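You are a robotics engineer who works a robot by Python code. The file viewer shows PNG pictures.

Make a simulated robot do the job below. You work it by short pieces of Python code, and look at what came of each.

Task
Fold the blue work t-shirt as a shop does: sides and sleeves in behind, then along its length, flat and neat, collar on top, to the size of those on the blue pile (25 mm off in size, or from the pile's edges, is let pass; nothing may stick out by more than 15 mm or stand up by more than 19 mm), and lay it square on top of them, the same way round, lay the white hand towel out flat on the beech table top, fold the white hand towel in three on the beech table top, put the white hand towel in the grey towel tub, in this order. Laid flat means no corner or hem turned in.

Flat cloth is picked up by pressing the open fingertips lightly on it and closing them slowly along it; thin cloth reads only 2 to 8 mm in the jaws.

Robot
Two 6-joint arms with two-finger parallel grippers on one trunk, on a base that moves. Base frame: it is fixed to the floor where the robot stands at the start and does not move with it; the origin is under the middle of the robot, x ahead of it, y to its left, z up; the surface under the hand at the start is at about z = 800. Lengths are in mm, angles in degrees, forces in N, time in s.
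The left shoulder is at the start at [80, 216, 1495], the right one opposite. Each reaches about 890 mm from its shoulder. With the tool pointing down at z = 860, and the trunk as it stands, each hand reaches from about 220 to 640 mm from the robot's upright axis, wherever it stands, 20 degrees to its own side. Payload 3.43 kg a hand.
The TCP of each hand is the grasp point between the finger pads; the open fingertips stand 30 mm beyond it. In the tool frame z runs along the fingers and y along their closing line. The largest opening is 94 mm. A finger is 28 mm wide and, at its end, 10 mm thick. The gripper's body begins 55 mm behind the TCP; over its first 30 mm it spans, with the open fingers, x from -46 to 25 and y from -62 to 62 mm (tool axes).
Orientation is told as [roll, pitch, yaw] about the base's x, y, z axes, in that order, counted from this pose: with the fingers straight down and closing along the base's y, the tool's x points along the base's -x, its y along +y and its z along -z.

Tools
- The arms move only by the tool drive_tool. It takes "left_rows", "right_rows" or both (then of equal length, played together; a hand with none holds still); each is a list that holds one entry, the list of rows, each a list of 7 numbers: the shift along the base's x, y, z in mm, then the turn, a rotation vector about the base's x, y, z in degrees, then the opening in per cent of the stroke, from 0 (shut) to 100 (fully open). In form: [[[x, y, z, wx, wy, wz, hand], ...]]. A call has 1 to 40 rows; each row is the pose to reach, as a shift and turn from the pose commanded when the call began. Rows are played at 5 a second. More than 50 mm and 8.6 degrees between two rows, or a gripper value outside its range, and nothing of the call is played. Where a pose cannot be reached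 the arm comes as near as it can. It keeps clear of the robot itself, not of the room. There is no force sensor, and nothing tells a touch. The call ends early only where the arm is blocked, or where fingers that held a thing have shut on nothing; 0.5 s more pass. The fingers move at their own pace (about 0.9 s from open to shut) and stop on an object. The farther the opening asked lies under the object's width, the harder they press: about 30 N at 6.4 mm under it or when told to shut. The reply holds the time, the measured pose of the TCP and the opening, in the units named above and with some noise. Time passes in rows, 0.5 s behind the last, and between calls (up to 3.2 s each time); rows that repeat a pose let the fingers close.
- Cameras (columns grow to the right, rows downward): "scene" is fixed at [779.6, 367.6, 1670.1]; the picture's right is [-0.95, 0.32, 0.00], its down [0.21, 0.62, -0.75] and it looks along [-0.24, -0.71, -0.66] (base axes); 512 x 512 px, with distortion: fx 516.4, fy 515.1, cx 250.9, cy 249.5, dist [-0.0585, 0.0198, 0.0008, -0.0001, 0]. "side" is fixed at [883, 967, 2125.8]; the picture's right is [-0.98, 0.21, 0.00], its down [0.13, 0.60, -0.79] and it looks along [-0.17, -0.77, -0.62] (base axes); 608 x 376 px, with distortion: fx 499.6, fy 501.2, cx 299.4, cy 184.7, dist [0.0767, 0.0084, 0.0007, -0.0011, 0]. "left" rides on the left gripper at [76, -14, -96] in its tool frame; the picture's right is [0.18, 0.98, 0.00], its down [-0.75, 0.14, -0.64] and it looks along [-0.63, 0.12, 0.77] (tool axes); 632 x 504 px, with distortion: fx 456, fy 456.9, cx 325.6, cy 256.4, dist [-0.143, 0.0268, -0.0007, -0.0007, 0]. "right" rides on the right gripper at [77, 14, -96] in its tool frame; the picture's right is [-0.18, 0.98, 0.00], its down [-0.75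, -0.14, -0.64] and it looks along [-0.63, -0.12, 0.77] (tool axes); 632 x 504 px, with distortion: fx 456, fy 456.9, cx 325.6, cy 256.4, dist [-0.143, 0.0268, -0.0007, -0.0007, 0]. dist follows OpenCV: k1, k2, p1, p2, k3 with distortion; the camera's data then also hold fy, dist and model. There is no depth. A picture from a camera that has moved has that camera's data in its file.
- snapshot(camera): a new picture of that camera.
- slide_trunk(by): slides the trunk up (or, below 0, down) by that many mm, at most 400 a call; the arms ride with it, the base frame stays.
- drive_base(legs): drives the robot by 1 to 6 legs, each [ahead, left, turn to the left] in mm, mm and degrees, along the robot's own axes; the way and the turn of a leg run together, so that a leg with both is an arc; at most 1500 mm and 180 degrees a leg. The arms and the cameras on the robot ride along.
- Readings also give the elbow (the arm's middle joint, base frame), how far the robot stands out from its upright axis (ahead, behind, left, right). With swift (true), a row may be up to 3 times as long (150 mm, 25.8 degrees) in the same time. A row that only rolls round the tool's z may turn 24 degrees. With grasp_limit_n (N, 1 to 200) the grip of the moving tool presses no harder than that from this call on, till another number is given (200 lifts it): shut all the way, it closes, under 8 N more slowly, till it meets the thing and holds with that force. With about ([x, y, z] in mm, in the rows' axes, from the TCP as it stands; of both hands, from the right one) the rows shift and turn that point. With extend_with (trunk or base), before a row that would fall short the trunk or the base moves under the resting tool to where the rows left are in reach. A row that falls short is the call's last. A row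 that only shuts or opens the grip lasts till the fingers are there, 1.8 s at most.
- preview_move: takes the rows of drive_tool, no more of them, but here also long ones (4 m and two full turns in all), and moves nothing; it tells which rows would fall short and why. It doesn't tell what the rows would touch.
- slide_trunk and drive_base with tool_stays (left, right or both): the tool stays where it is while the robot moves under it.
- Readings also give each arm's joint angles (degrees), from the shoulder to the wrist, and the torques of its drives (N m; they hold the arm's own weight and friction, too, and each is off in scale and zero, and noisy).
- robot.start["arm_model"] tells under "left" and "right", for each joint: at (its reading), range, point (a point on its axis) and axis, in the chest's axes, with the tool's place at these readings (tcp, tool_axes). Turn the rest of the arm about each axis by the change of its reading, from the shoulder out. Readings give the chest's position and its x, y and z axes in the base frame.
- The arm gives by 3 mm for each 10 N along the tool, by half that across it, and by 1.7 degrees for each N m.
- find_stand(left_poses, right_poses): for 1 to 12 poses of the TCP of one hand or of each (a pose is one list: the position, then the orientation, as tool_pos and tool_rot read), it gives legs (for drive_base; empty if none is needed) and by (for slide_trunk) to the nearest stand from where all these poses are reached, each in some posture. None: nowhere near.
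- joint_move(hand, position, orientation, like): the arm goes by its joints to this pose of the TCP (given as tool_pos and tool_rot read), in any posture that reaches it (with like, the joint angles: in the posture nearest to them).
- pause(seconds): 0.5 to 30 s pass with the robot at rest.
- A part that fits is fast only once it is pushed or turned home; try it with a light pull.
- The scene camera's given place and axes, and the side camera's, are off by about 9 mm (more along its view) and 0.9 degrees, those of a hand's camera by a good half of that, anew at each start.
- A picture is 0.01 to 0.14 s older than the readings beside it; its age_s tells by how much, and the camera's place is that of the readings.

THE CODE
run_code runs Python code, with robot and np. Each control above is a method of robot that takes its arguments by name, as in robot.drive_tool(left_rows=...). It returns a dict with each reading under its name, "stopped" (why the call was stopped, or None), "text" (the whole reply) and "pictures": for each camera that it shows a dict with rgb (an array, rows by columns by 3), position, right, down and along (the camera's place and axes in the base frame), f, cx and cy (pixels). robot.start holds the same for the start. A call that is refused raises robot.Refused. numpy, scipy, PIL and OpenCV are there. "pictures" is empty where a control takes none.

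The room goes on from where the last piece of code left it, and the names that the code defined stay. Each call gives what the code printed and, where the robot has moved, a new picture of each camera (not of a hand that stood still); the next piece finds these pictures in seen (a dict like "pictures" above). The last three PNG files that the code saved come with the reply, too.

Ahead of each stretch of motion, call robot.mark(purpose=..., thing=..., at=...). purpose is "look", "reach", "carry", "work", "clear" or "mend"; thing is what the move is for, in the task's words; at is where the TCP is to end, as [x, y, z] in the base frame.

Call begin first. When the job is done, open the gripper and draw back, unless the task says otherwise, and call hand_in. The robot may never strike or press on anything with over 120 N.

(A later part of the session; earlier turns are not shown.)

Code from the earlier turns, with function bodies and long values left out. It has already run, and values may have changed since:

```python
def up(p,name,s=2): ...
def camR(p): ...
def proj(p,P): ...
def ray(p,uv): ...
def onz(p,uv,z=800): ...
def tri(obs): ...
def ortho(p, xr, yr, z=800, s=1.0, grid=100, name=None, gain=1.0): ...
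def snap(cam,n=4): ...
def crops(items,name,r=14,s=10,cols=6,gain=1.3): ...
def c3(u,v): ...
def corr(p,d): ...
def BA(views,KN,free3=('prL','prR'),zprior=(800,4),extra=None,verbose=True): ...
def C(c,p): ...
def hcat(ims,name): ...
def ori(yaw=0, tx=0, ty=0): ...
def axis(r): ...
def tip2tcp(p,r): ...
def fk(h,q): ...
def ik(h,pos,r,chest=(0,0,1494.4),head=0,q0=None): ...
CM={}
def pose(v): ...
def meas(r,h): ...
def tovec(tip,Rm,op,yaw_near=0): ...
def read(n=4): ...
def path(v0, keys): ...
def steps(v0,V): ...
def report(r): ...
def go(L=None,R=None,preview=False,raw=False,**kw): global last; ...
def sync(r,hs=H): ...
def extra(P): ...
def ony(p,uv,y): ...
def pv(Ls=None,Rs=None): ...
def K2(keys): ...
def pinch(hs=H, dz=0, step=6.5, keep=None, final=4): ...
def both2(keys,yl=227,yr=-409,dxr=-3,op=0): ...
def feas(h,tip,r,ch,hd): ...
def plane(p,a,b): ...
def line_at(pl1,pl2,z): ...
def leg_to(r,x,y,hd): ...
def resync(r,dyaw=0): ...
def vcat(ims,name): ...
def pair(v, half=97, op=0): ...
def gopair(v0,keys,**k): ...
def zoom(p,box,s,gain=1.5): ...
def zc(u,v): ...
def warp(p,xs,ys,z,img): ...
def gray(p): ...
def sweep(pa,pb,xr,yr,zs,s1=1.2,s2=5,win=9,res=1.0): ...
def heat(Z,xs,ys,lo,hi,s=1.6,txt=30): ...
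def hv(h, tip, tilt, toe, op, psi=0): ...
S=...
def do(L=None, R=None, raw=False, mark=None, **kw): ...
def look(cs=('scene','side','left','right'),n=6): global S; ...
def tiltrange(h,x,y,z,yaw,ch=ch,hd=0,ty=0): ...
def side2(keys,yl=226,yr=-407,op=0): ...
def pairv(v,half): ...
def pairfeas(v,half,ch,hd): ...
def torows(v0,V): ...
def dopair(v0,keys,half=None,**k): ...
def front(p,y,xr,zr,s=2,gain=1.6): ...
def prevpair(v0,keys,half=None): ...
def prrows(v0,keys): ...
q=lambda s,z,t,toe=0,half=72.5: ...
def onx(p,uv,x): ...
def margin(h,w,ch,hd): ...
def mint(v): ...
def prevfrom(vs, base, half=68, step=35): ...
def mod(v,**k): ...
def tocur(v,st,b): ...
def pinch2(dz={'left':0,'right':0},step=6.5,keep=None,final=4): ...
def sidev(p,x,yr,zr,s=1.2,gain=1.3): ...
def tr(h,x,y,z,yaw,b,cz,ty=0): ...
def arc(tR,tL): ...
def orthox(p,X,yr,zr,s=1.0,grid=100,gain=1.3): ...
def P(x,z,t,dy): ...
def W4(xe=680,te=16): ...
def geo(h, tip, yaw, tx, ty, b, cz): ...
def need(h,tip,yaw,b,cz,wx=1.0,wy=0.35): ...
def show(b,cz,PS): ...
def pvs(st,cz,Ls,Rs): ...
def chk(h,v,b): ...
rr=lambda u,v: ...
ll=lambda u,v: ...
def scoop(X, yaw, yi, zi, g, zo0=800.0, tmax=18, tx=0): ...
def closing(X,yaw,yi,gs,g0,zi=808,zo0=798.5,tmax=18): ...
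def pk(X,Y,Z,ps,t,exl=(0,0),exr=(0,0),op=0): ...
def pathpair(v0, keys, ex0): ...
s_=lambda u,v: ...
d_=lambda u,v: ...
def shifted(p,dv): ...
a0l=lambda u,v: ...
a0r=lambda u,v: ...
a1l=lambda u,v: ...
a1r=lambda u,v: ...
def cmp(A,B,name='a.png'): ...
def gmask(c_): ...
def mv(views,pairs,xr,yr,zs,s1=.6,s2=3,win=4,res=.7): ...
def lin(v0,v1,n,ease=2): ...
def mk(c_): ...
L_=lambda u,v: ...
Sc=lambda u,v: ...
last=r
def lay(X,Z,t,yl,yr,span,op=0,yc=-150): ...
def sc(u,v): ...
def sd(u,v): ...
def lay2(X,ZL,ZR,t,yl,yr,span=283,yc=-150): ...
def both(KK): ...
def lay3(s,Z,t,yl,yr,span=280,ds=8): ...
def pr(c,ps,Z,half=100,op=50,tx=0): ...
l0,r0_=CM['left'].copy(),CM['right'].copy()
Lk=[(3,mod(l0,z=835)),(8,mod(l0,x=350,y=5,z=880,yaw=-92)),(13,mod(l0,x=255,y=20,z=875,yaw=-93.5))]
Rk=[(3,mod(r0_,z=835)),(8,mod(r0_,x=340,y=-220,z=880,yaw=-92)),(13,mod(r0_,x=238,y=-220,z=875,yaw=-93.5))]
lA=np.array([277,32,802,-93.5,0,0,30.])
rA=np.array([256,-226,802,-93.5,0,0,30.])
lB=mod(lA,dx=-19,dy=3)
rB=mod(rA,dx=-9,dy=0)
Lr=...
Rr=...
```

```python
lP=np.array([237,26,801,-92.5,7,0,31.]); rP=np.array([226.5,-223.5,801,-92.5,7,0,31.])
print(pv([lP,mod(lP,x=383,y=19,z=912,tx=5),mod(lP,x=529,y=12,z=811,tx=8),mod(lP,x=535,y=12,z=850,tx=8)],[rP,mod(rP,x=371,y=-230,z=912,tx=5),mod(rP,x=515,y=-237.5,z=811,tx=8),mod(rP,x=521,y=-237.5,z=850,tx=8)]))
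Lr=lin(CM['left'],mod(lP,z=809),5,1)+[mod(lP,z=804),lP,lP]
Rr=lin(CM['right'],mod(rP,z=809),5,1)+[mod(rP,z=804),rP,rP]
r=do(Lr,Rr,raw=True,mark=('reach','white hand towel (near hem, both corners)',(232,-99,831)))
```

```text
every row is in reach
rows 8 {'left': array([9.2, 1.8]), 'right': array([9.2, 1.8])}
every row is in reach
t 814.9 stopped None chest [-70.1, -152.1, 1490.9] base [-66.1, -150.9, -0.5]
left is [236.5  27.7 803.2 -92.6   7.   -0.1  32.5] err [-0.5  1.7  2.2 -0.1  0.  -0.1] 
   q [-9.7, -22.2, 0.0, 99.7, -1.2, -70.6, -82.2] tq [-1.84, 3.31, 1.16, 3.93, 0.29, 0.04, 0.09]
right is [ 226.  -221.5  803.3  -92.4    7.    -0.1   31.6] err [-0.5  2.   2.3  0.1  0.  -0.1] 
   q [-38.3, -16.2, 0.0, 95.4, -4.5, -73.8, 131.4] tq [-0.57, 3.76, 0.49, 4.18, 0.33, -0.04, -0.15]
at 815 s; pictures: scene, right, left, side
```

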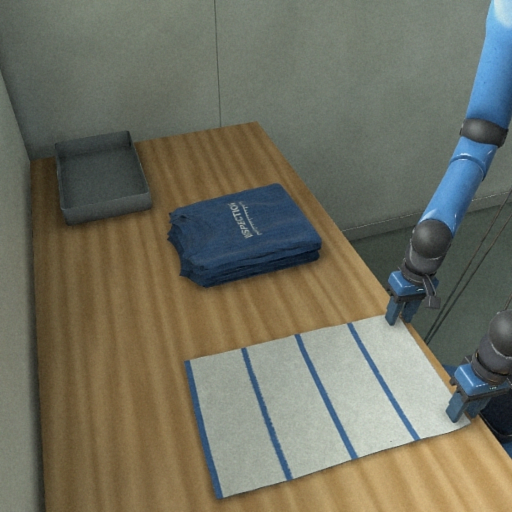

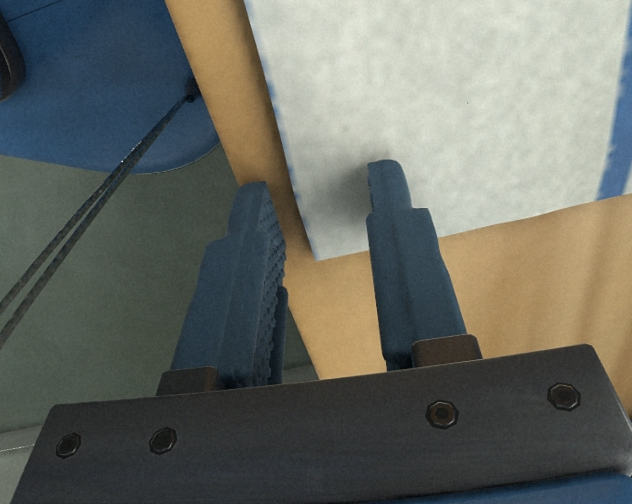

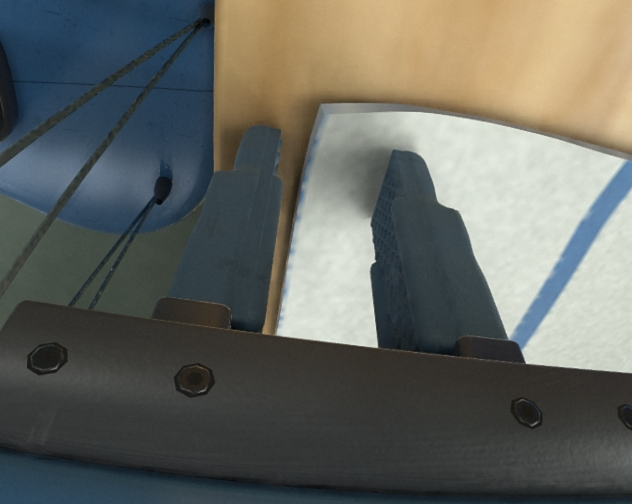

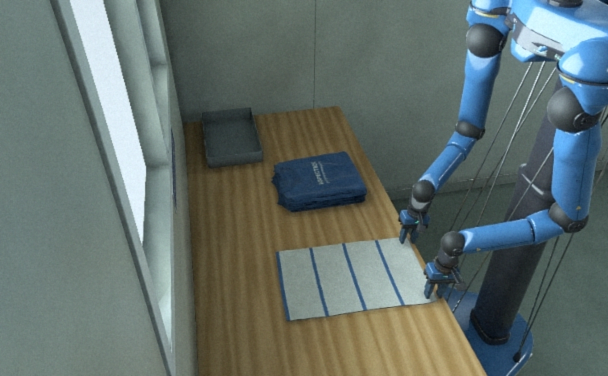

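```python
r=pinch2({'left':0,'right':0},step=5,keep={'left':(1,-0.04),'right':(1,-0.04)})
```

```text
t 817.5 stopped None chest [-70.6, -152.1, 1490.7] base [-66.1, -151.0, -0.5]
left is [250.2  26.9 803.3 -92.4   7.4  -0.1   3.1] err [-0.3  1.5  2.3  0.1  0.4 -0.1] 
   q [-9.2, -20.4, 0.0, 98.4, -1.1, -70.8, -82.5] tq [-1.49, 4.25, 1.16, 4.98, -0.12, 0.07, 0.13]
right is [ 239.4 -222.1  803.2  -92.3    7.2    0.3    3.2] err [-0.6  1.9  2.2  0.2  0.2  0.3] 
   q [-36.1, -14.9, 0.0, 94.3, -4.1, -73.5, 129.1] tq [-0.27, 4.88, 0.38, 3.64, -0.39, 0.18, -0.07]
at 818 s; pictures: scene, right, left, side
```

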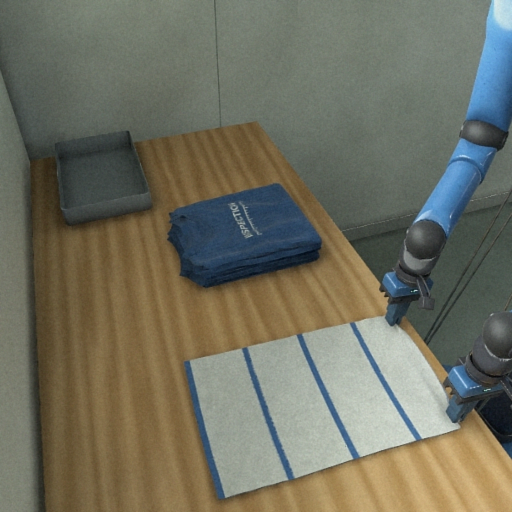

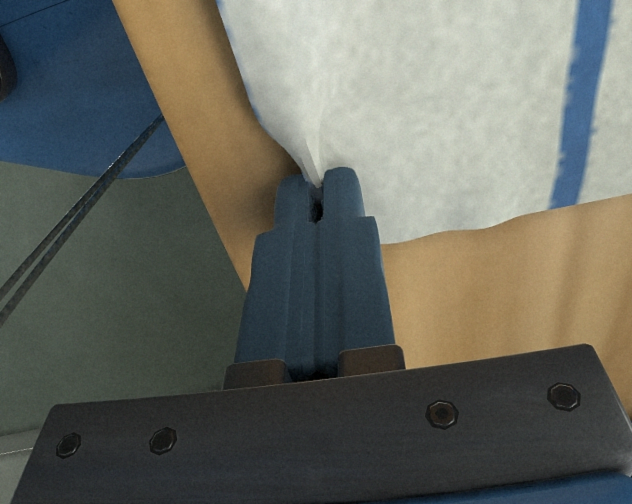

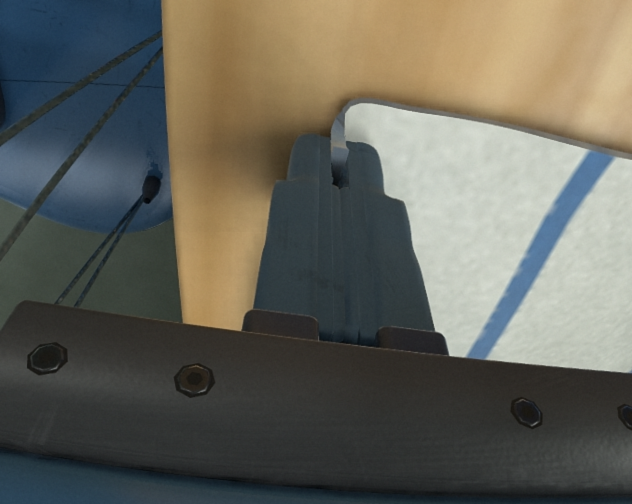

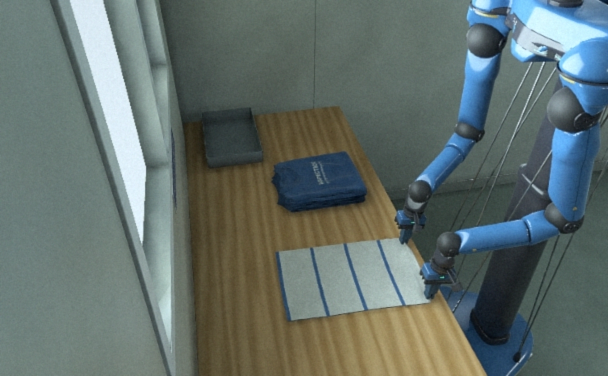

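```python
l0,r0_=CM['left'].copy(),CM['right'].copy()
def fk(v,dx,z,tx): return mod(v,dx=dx,dy=-0.05*dx,z=z,tx=tx)
AR=[(3,6,835,6),(6,38,882,4),(11,133,908,3),(16,222,878,6),(19,262,840,8),(22,277,814,8)]
Lk=[(n,fk(l0,dx,z,t)) for n,dx,z,t in AR]; Rk=[(n,fk(r0_,dx*0.99,z,t)) for n,dx,z,t in AR]
r=do(Lk,Rk,mark=('work','white hand towel (fold the near third over)',(520,-113,844)))
look(n=8)
hcat([ortho(S['scene'],(300,780),(-350,120),z=806,s=1.8,grid=50),ortho(S['side'],(300,780),(-350,120),z=806,s=1.8,grid=50)],'a.png')
```

```text
rows 22 {'left': array([21.6,  0.8]), 'right': array([21.6,  0.8])}
every row is in reach
t 822.4 stopped None chest [-69.1, -152.0, 1490.7] base [-66.1, -151.0, -0.5]
left is [527.4  13.2 814.6 -92.5   7.8  -0.2   2.9] err [-0.1  1.6  0.6 -0.  -0.2 -0.2] 
   q [-5.4, 26.8, 0.0, 44.6, -0.7, -63.6, -86.4] tq [-1.94, 19.71, 1.12, 6.09, -0.09, 0.16, 0.14]
right is [ 514.1 -236.1  815.   -92.4    8.1    0.1    3.1] err [-0.1  1.7  1.   0.1  0.1  0.1] 
   q [-16.0, 27.9, 0.0, 42.8, -2.4, -62.9, 109.0] tq [-0.79, 20.97, 0.36, 5.05, -0.02, 0.07, -0.09]
at 822 s; pictures: scene, right, left, side, a.png
```

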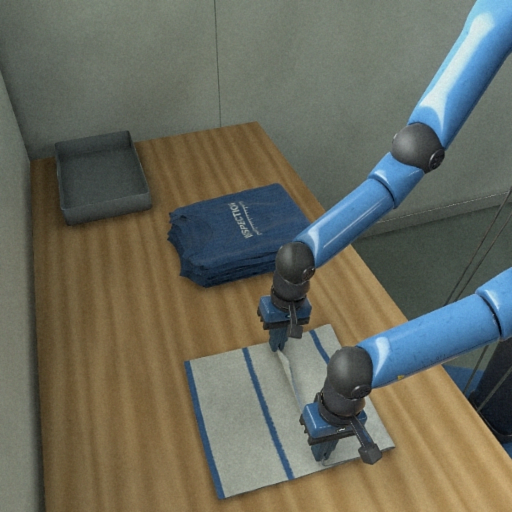

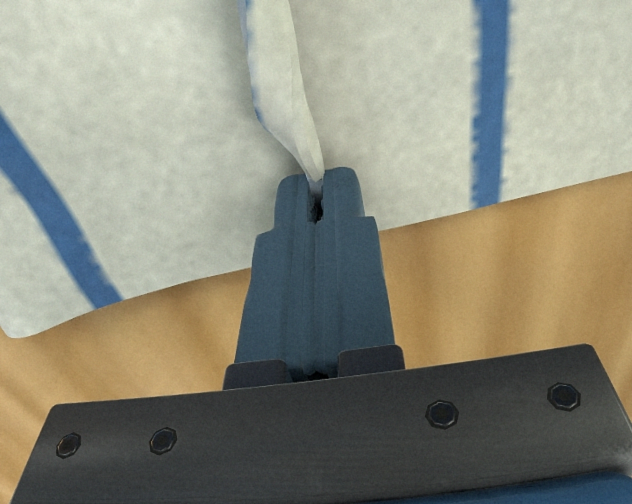

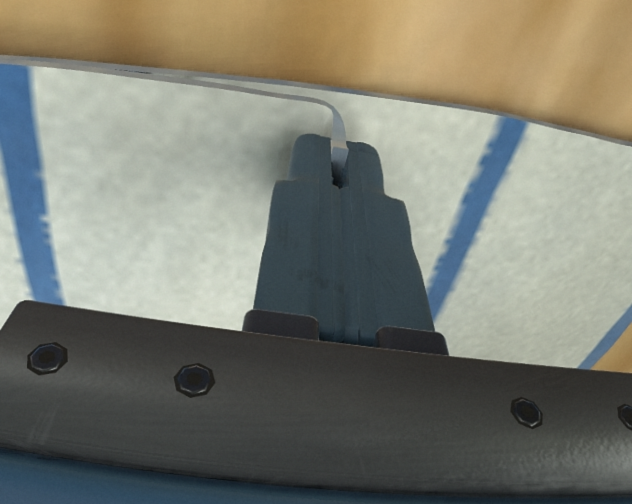

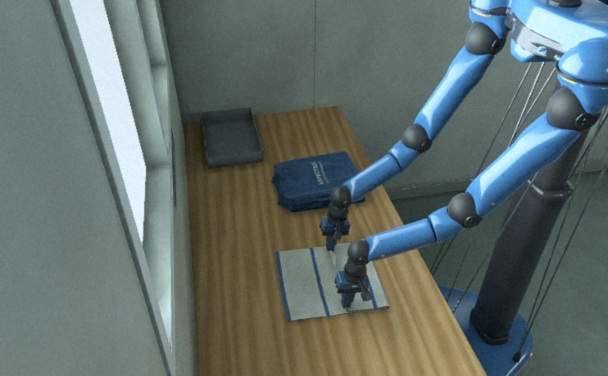

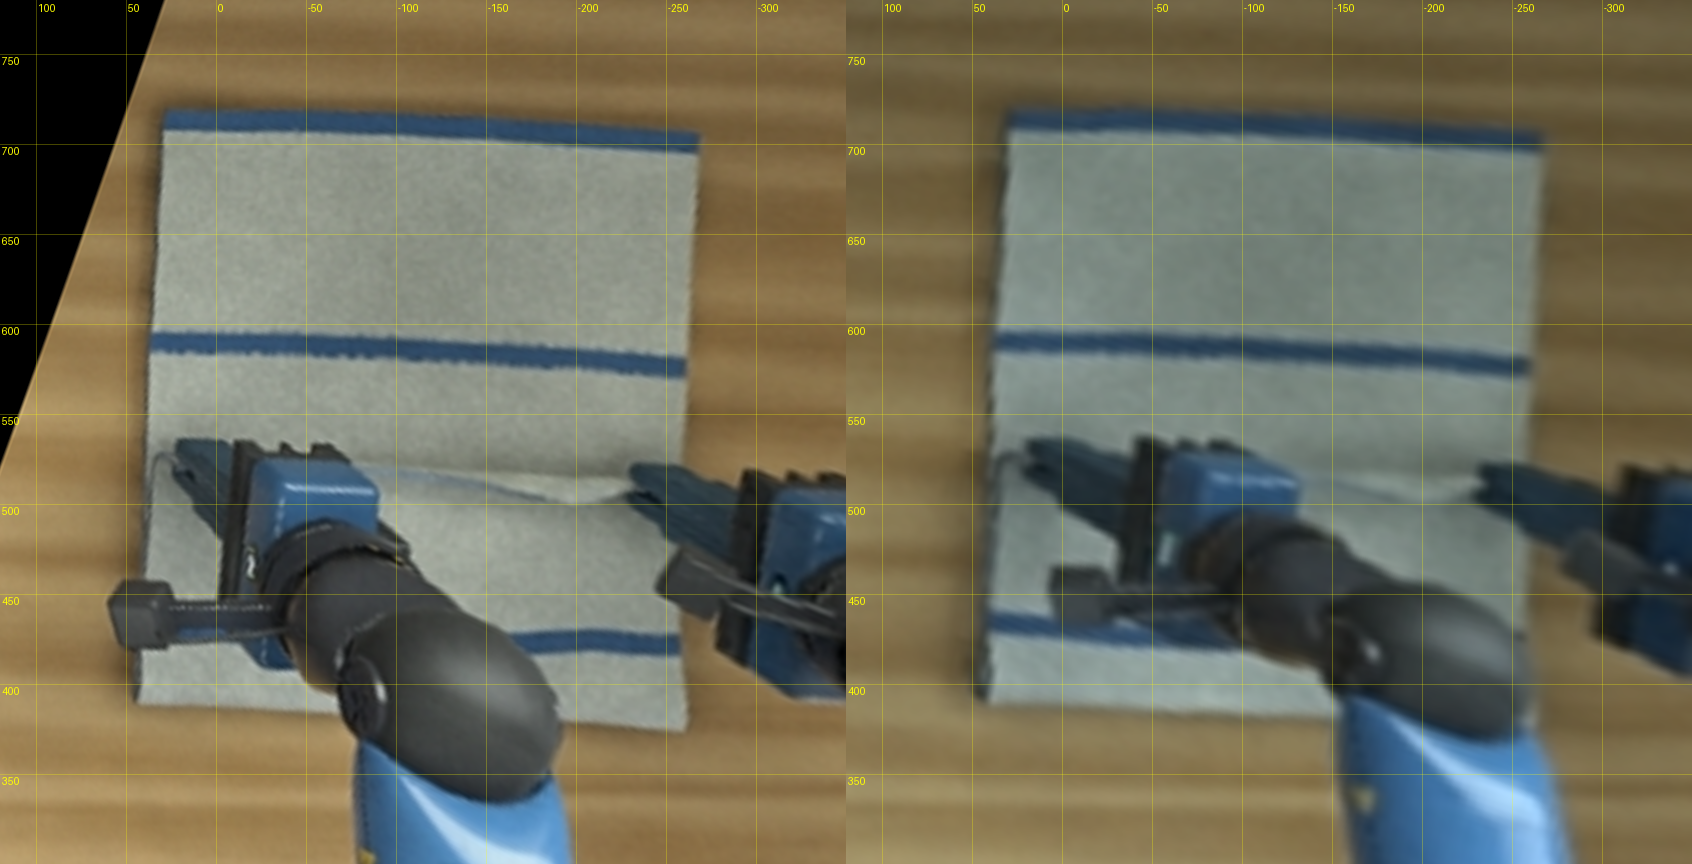

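```python
l0,r0_=CM['left'].copy(),CM['right'].copy()
Lr=[mod(l0,op=18),mod(l0,op=32,dx=6,dz=1),mod(l0,op=42,dx=13,dz=2),mod(l0,op=42,dx=19,dz=2)]
Rr=[mod(r0_,op=18),mod(r0_,op=32,dx=6,dz=1),mod(r0_,op=42,dx=13,dz=2),mod(r0_,op=42,dx=17,dz=2)]
r=do(Lr,Rr,raw=True,mark=('clear','white hand towel (let the hem go)',(538,-113,846)))
look(n=6)
hcat([zoom(S['left'],(170,40,500,260),3,1.0),zoom(S['right'],(170,0,500,260),3,1.0)],'a.png')
```

```text
rows 4 {'left': array([7.1, 0. ]), 'right': array([7.1, 0. ])}
every row is in reach
t 824.2 stopped None chest [-69.1, -152.0, 1490.7] base [-66.1, -151.0, -0.5]
left is [546.5  13.9 816.7 -92.4   7.9   0.2  42.5] err [ 0.   2.3  0.7  0.1 -0.1  0.2] 
   q [-5.3, 32.2, 0.0, 35.7, -1.0, -60.0, -86.3] tq [-1.81, 20.33, 1.04, 6.29, 0.01, 0.04, 0.13]
right is [ 530.9 -236.2  816.5  -92.4    8.1    0.1   41.7] err [-0.3  1.6  0.5  0.1  0.1  0.1] 
   q [-15.5, 32.8, 0.0, 34.5, -2.4, -59.5, 108.6] tq [-0.31, 23.04, 0.38, 4.4, -0.06, 0.18, -0.07]
at 824 s; pictures: scene, right, left, side, a.png
```

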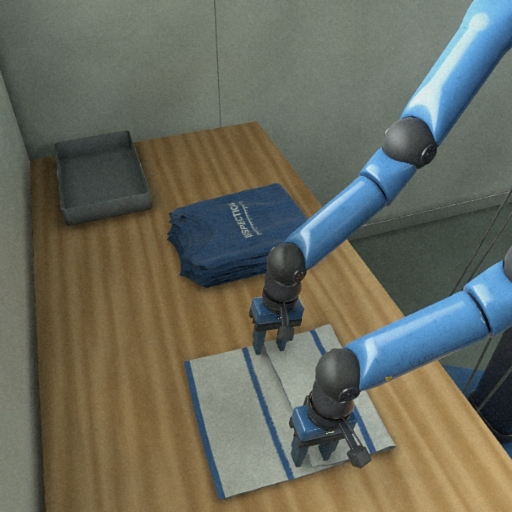

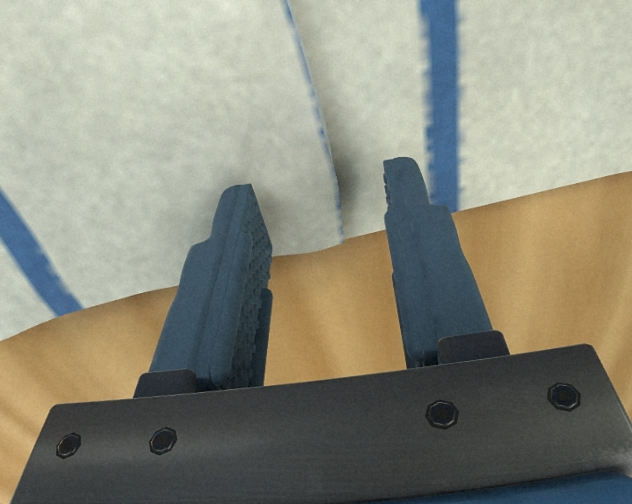

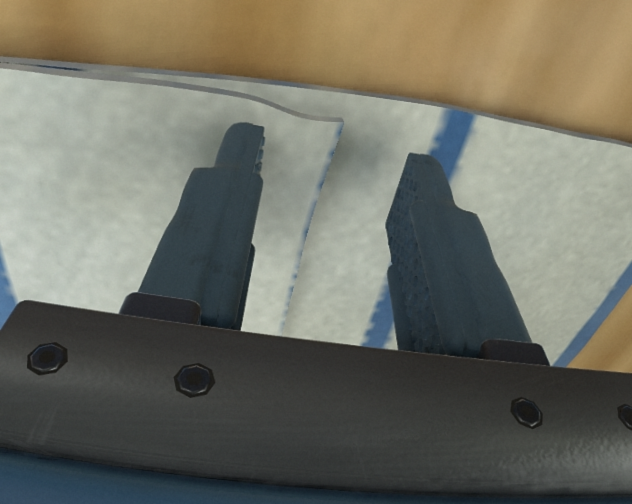

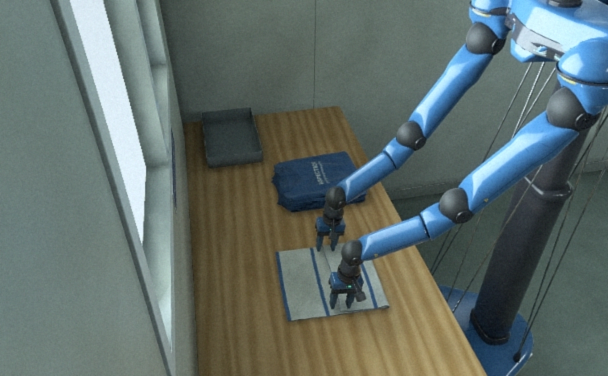

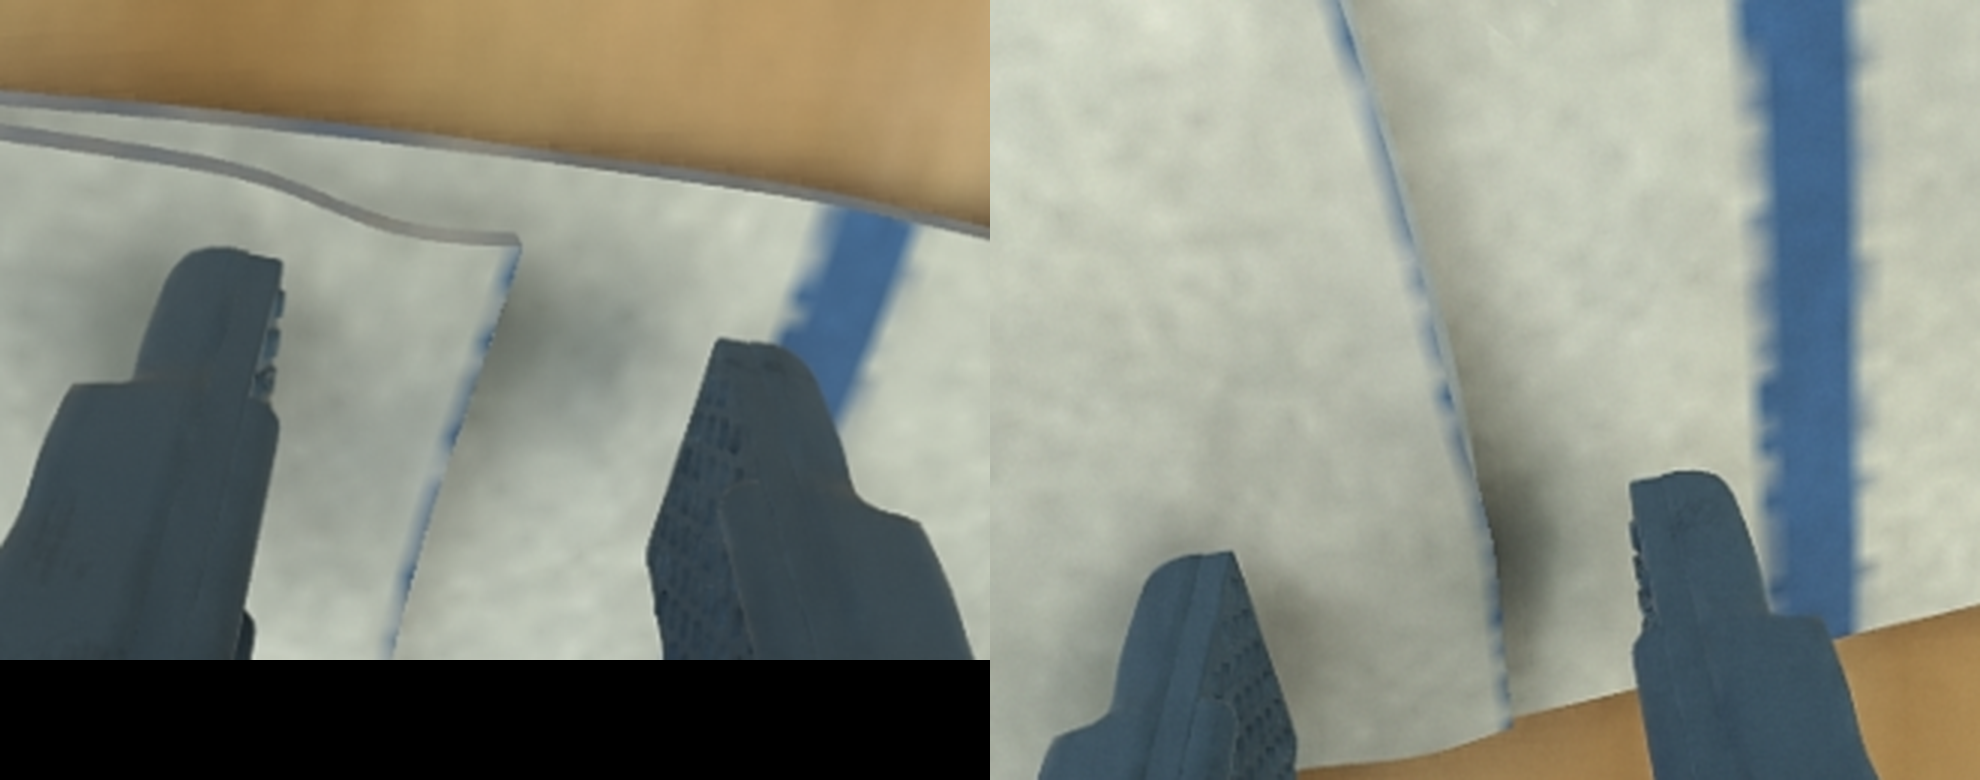

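```python
print(last['text'][-900:])
for bx in (-66,-3):
  for cz in (1490,1420,1380,1340,1300,1260,1220,1180,1140):
    out=[]
    for tx,z in ((-7,803),(0,803),(-5,815),(0,905)):
        ok=[X for X in range(200,760,10) if feas('left',np.array([X,3,z],float),ori(-93,tx,0),np.array([bx-2,-125,cz],float),0)[0] and feas('right',np.array([X-14,-245,z],float),ori(-93,tx,0),np.array([bx-2,-125,cz],float),0)[0]]
        out.append((ok[0],ok[-1]) if ok else None)
    print(bx,cz,out)
```

```text
ock: 824.2
left_tool_pos: [542.4, 13.8, 846.4]
left_tool_rot: [7.9, 0.5, -92.4]
left_grip_width: 42.5
left_joint angles: [-5.3, 32.2, 0.0, 35.7, -1.0, -60.0, -86.3]
left_joint torques: [-1.81, 20.33, 1.04, 6.29, 0.01, 0.04, 0.13]
left_elbow: [235.0, 41.0, 1204.0]
right_tool_pos: [526.7, -236.2, 846.2]
right_tool_rot: [8.1, 0.4, -92.4]
right_grip_width: 41.7
right_joint angles: [-15.5, 32.8, 0.0, 34.5, -2.4, -59.5, 108.6]
right_joint torques: [-0.31, 23.04, 0.38, 4.4, -0.06, 0.18, -0.07]
right_elbow: [229.0, -309.0, 1206.0]
left joints allow a turn about the tool's z of: [80.0, -250.0]
right joints allow a turn about the tool's z of: [60.0, -280.0]
trunk travel left (down, up): [-822.0, 18.0]
robot x, y, heading: [-66.1, -151.0, -0.5]
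stands out: [650.0, 400.0, 350.0, 360.0]
chest position: [-69.1, -152.0, 1490.7]
chest axes: [[1.0, -0.007, -0.0001], [0.007, 1.0, 0.0], [0.0001, 0.0, 1.0]]
Traceback (most recent call last):
  File "code25", line 4, in feas
    q,e,el=ik(h,tip2tcp(tip,r),r,chest=ch,head=hd)
           ~~^^^^^^^^^^^^^^^^^^^^^^^^^^^^^^^^^^^^^
  File "code7", line 9, in ik
    return _ik(h,pos,r,chest,head,q0)
  File "code6", line 30, in ik
    s=least_squares(f,np.clip(np.array(q0,float)[idx],rg[:,0]+.01,rg[:,1]-.01),bounds=(rg[:,0],rg[:,1]))
  File "code6", line 28, in f
    q=np.zeros(7);q[idx]=x; a,b,_=fk(h,q)
                                  ~~^^^^^
TypeError: fk() missing 2 required positional arguments: 'z' and 'tx'
at 824 s; pictures: none, as the robot has not moved
```

```python
import linecache
src=''.join(linecache.getlines('code6'))
i=src.index('def fk'); j=src.index('def ik'); exec(src[i:j],globals())
def rng(bx,cz,tx,z,by=-125):
    f=lambda X: feas('left',np.array([X,3,z],float),ori(-93,tx,0),np.array([bx-2,by,cz],float),0)[0] and feas('right',np.array([X-14,-245,z],float),ori(-93,tx,0),np.array([bx-2,by,cz],float),0)[0]
    ok=[X for X in range(220,760,20) if f(X)]
    return (ok[0],ok[-1]) if ok else None
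for bx in (-3,):
  for cz in (1420,1380,1340,1300,1260,1220,1180,1140):
    print(bx,cz,[rng(bx,cz,tx,z) for tx,z in ((-7,803),(0,803),(0,905),(15,905))])
```

```text
-3 1420 [(220, 600), (220, 620), (220, 680), (220, 740)]
-3 1380 [(220, 620), (220, 640), (220, 700), (220, 740)]
-3 1340 [(220, 640), (220, 680), (600, 720), (300, 740)]
-3 1300 [(540, 660), (220, 680), (640, 720), (540, 740)]
-3 1260 [(600, 680), (560, 700), (680, 740), (620, 740)]
-3 1220 [(640, 680), (620, 720), (720, 740), (660, 740)]
-3 1180 [(680, 700), (660, 720), (740, 740), (700, 740)]
-3 1140 [(700, 700), (700, 740), (740, 740), (740, 740)]
at 824 s; pictures: none, as the robot has not moved
```

```python
st0=np.array(last['robot x, y, heading'],float)
def V(x,y,z,tx,op=0,yaw=-92.5): return np.array([x,y,z,yaw,tx,0,op],float)
for cz in (1370,1355,1340):
    Ls=[V(430,-5,806,0,42),V(290,-20,806,0,42),V(300,-20,850,0,42),V(572,-10,850,-4,31),V(572,-10,801,-7,31),V(545,-10,850,0),V(420,-4,912,10),V(320,2,870,6),V(272,4,818,0),V(250,4,850,4,40)]
    Rs=[mod(v,dx=-13,dy=-(220 if i<3 else 250)) for i,v in enumerate(Ls)]
    print(cz,pvs(st0,cz,Ls,Rs))
```

```text
1370 every row is in reach
1355 every row is in reach
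1340 left hand would fall short: row 3, 4 (row 3: joint 5 at its end (1 is at the shoulder); short by 7.0 mm and 0.0 degrees; another posture of the arm reaches the last pose; with extend_with the robot looks for a place from which the rows are in reach)
right hand would fall short: row 3, 4, 7, 8 (row 3: joint 5 at its end (1 is at the shoulder); short by 7.0 mm and 0.0 degrees; another posture of the arm reaches the last pose; with extend_with the robot looks for a place from which the rows are in reach)
at 824 s; pictures: scene, side
```

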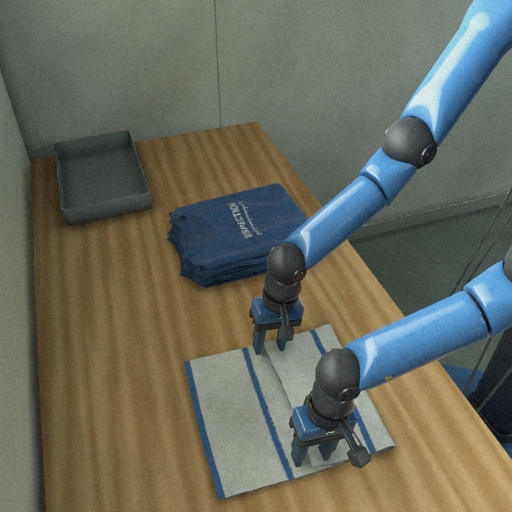

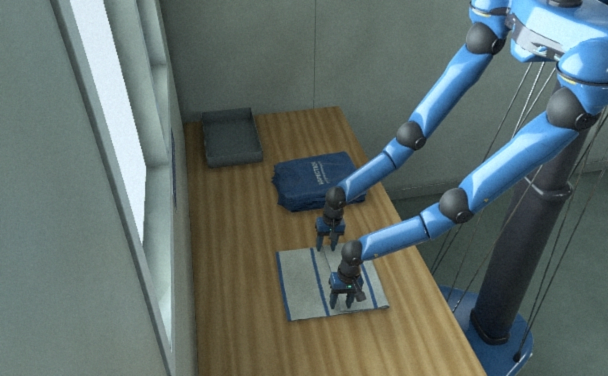

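```python
l0,r0_=CM['left'].copy(),CM['right'].copy()
lA=V(432,3,832,0,42); rA=V(421,-222,832,0,42)
r=do([(3,mod(l0,z=842,dx=-8)),(8,lA)],[(3,mod(r0_,z=842,dx=-8)),(8,rA)],mark=('reach','white hand towel (folded part, to draw it nearer)',(426,-110,836)))
r=robot.slide_trunk(by=-122,tool_stays='both'); print(r['stopped']); r=robot.pause(seconds=0.5); last=r; resync(r,0); report(r)
```

```text
rows 8 {'left': array([29.5,  2.4]), 'right': array([28.5,  2.4])}
every row is in reach
t 826.3 stopped None chest [-68.6, -152.0, 1490.7] base [-66.1, -151.0, -0.5]
left is [431.5   5.  832.  -92.4   0.    0.1  42.5] err [-0.5  2.   0.   0.1  0.   0.1] 
   q [-7.5, 12.2, 0.0, 70.5, -0.1, -82.7, -84.5] tq [-1.28, 15.38, 1.05, 6.4, 0.08, -0.05, 0.06]
right is [ 420.9 -220.2  832.6  -92.4    0.     0.    41.7] err [-0.1  1.8  0.6  0.1  0.   0. ] 
   q [-20.2, 14.8, 0.0, 67.0, 0.0, -81.8, 112.2] tq [-0.57, 17.82, 0.15, 5.0, 0.13, 0.0, -0.1]
None
{'left': array([432. ,   5.2, 832.2, -92.4,   0. ,   0.1,  42. ]), 'right': array([ 420.9, -220.2,  832.5,  -92.4,    0. ,    0. ,   42. ])}
t 829.1 stopped None chest [-69.0, -151.9, 1369.0] base [-66.1, -151.0, -0.5]
left is [432.    5.2 832.2 -92.4   0.    0.1  42.5] err [0. 0. 0. 0. 0. 0.] 
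   q [-7.5, 11.3, 0.0, 93.7, -0.1, -105.0, -84.5] tq [-1.69, 15.29, 1.07, 6.49, 0.03, -0.06, 0.13]
right is [ 420.9 -220.2  832.5  -92.4    0.     0.    41.7] err [0. 0. 0. 0. 0. 0.] 
   q [-20.2, 13.5, 0.0, 90.8, 0.0, -104.3, 112.2] tq [-0.73, 17.12, 0.34, 5.43, 0.04, -0.02, -0.07]
at 829 s; pictures: scene, right, left, side
```

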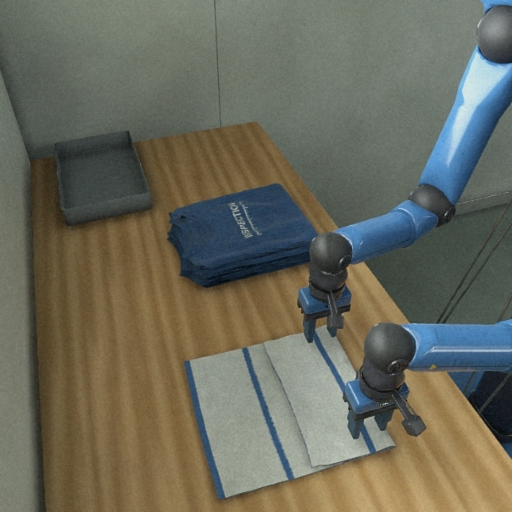

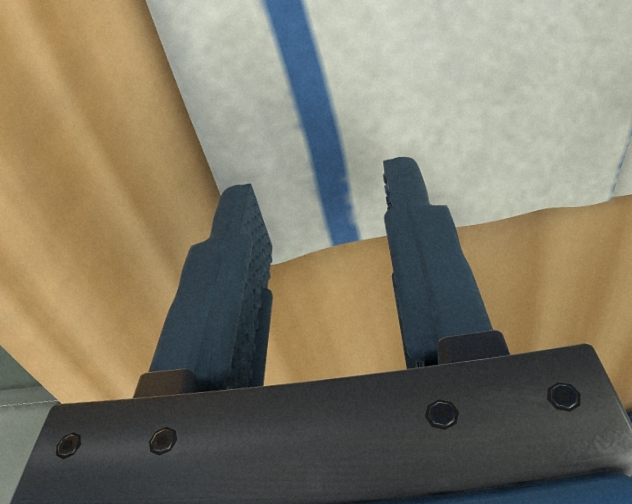

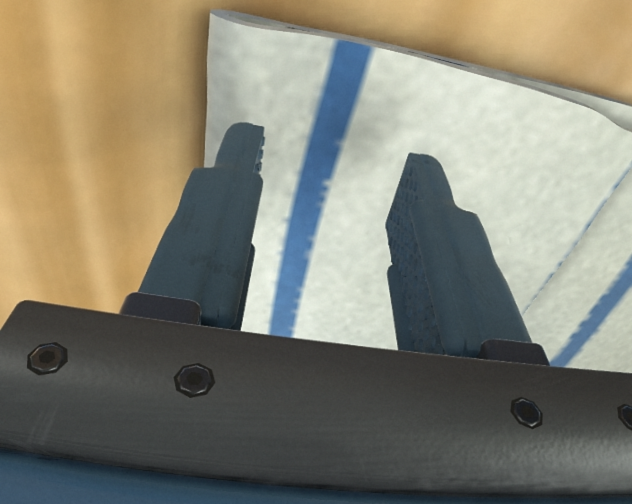

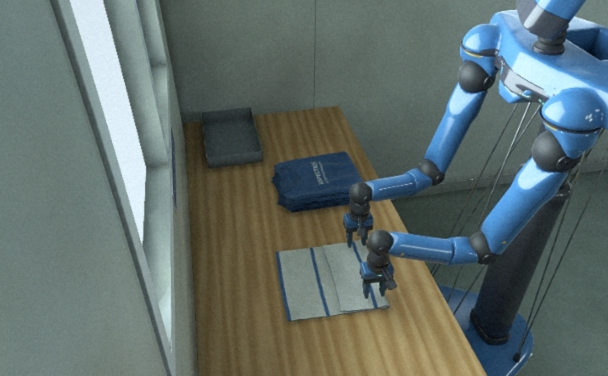

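```python
l0,r0_=CM['left'].copy(),CM['right'].copy()
lA=mod(l0,z=805.5); rA=mod(r0_,z=805.5)
lB=mod(lA,dx=-143,dy=-18,yaw=-90); rB=mod(rA,dx=-133.5,dy=-18,yaw=-90)
Lr=lin(l0,mod(lA,z=812),3,1)+[mod(lA,z=808),lA]+lin(lA,lB,11)+[mod(lB,z=812)]
Rr=lin(r0_,mod(rA,z=812),3,1)+[mod(rA,z=808),rA]+lin(rA,rB,11)+[mod(rB,z=812)]
Lr+=list(path(Lr[-1],[(3,mod(lB,z=845,dx=15)),(14,V(560,-14,848,-3,31,-90))]))
Rr+=list(path(Rr[-1],[(3,mod(rB,z=845,dx=15)),(14,V(556,-262,848,-3,31,-90))]))
r=do(Lr,Rr,raw=True,mark=('work','white hand towel (draw it within reach, then to the far hem)',(560,-138,878)))
look(n=8)
hcat([ortho(S['scene'],(190,650),(-350,120),z=805,s=1.8,grid=50),ortho(S['side'],(190,650),(-350,120),z=805,s=1.8,grid=50)],'a.png')
hcat([ortho(S['left'],(440,640),(-140,70),z=804,s=3,grid=20),ortho(S['right'],(440,640),(-360,-150),z=804,s=3,grid=20)],'b.png')
```

```text
rows 31 {'left': array([33.2,  0.4]), 'right': array([33. ,  0.4])}
every row is in reach
t 836.2 stopped None chest [-68.8, -151.9, 1369.0] base [-66.1, -151.0, -0.5]
left is [559.8 -14.5 848.  -89.9  -2.9   0.1  30.4] err [-0.2 -0.5  0.   0.1  0.1  0.1] 
   q [-7.5, 36.5, 0.0, 57.2, 0.3, -96.5, -82.0] tq [-1.75, 23.0, 1.11, 6.41, 0.05, -0.08, 0.1]
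right is [ 556.1 -261.9  847.8  -90.1   -2.8   -0.1   31.6] err [ 0.1  0.1 -0.2 -0.1  0.2 -0.1] 
   q [-11.2, 37.3, 0.0, 55.7, 0.5, -95.8, 101.0] tq [-0.53, 24.8, 0.27, 5.82, 0.05, -0.12, -0.11]
at 836 s; pictures: scene, right, left, side, a.png, b.png
```

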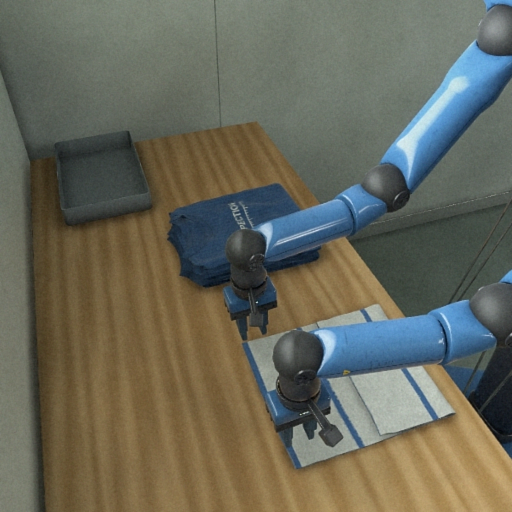

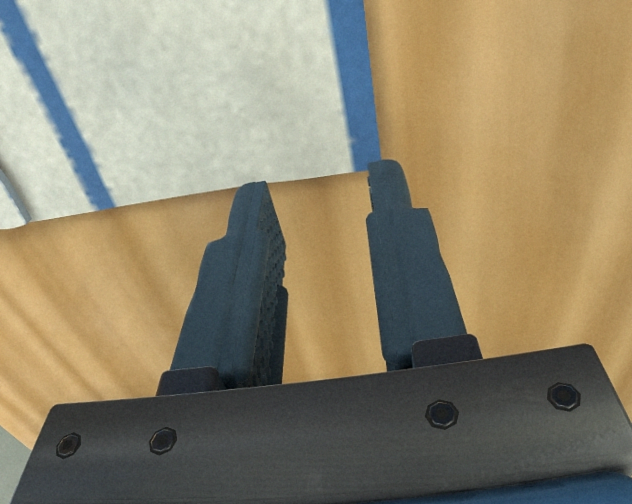

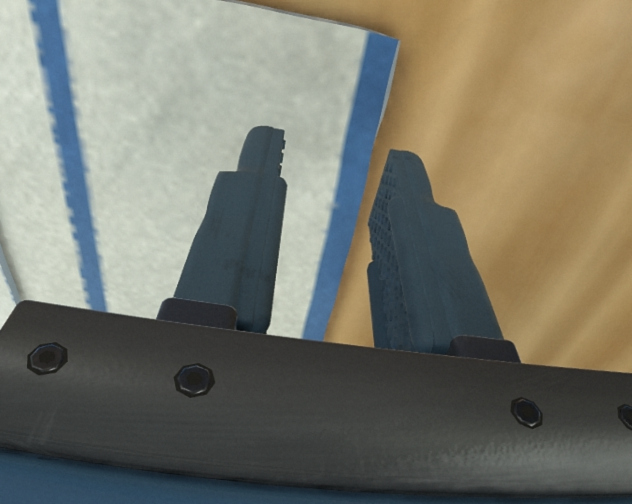

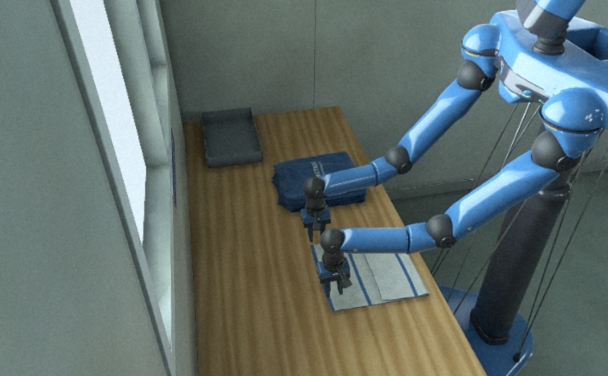

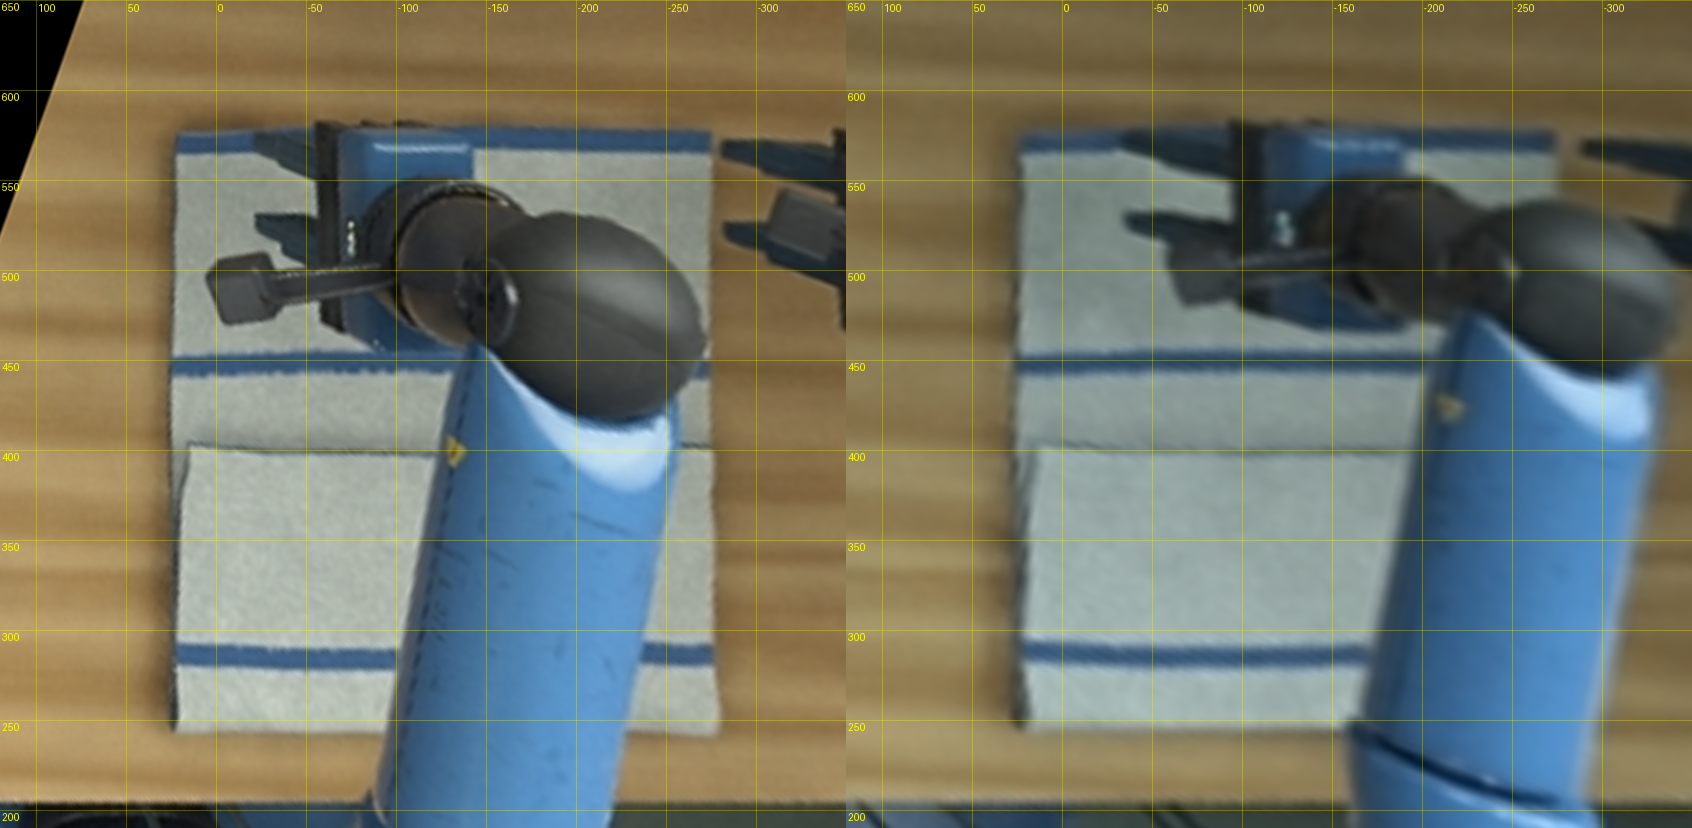

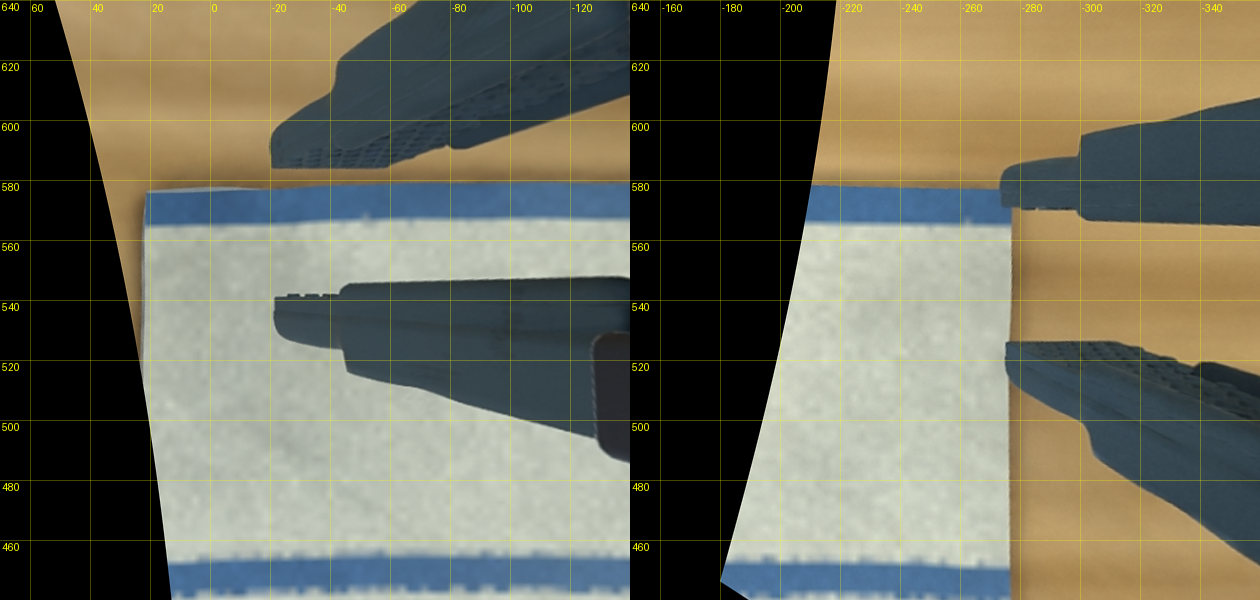

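```python
lP=V(567.5,-2,801,-7,31,-90); rP=V(568,-253,801,-7,31,-90)
Lr=lin(CM['left'],mod(lP,z=809),5,1)+[mod(lP,z=804),lP,lP]
Rr=lin(CM['right'],mod(rP,z=809),5,1)+[mod(rP,z=804),rP,rP]
r=do(Lr,Rr,raw=True,mark=('reach','white hand towel (far hem, both corners)',(571,-128,831)))
```

```text
rows 8 {'left': array([10.5,  1. ]), 'right': array([10.7,  1. ])}
every row is in reach
t 838.1 stopped None chest [-70.7, -151.9, 1369.2] base [-66.2, -151.0, -0.5]
left is [566.9  -2.3 803.2 -89.9  -6.6  -0.2  30.3] err [-0.6 -0.3  2.2  0.1  0.4 -0.2] 
   q [-5.9, 45.6, 0.0, 31.6, 0.9, -83.9, -83.7] tq [-1.67, 22.9, 1.1, 5.16, 0.06, 0.1, 0.11]
right is [ 566.6 -253.2  803.4  -90.1   -6.7    0.1   31.5] err [-1.4 -0.2  2.4 -0.1  0.3  0.1] 
   q [-11.5, 53.3, 0.0, 16.0, 1.4, -76.0, 100.7] tq [-0.78, 24.94, 0.49, 3.6, 0.06, 0.01, -0.05]
at 838 s; pictures: scene, right, left, side
```

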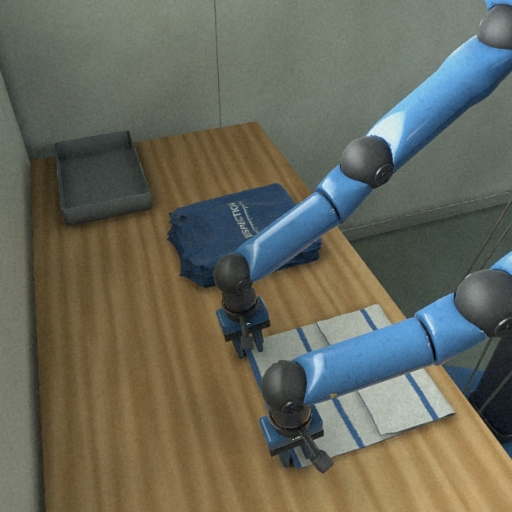

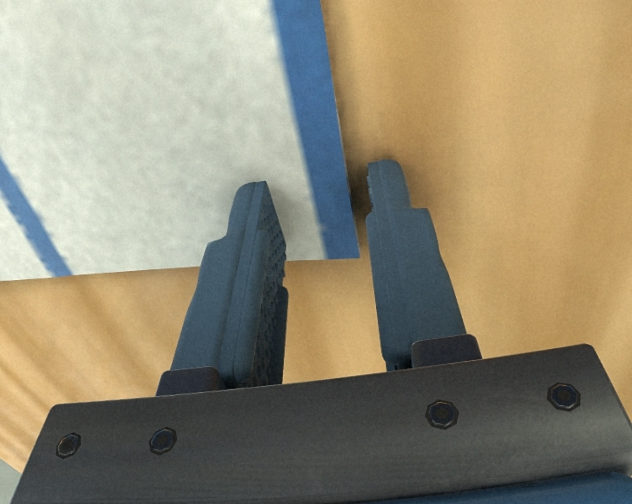

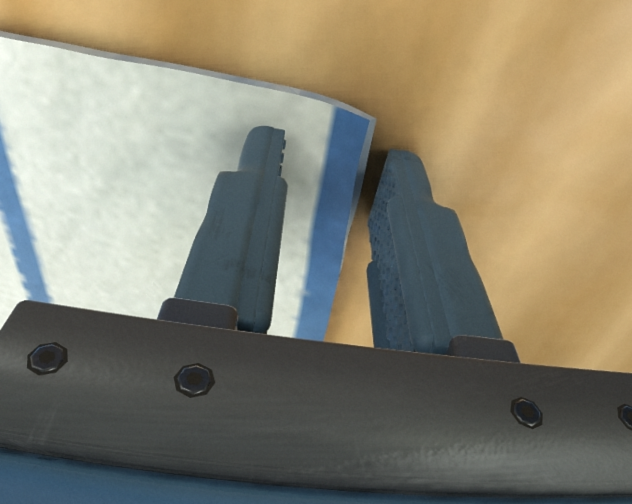

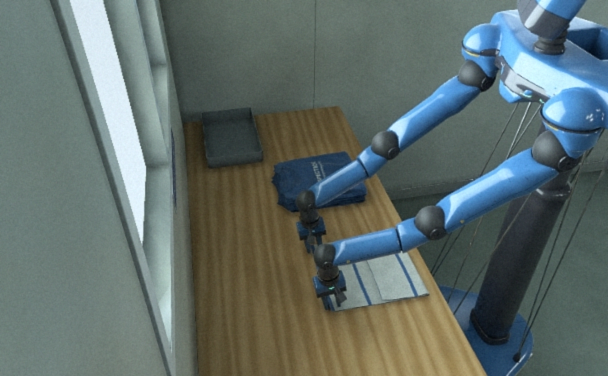

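```python
r=pinch2({'left':0,'right':0},step=5,keep={'left':(-1,0),'right':(-1,0)})
```

```text
t 840.3 stopped None chest [-70.2, -152.1, 1369.1] base [-66.1, -150.9, -0.5]
left is [555.8  -2.9 805.2 -89.9  -6.6  -0.    4.2] err [ 1.8 -0.9  4.2  0.1  0.4 -0. ] 
   q [-6.2, 41.0, 0.0, 40.7, 0.8, -88.4, -83.4] tq [-1.06, 17.4, 1.15, 3.85, -0.08, -0.48, 0.07]
right is [ 555.4 -252.8  804.5  -90.2   -6.9    0.3    4.2] err [ 0.9  0.2  3.5 -0.2  0.1  0.3] 
   q [-11.6, 45.3, 0.0, 32.5, 1.6, -84.6, 101.2] tq [-1.03, 21.96, 0.38, 3.11, 0.12, -0.36, -0.08]
at 840 s; pictures: scene, right, left, side
```

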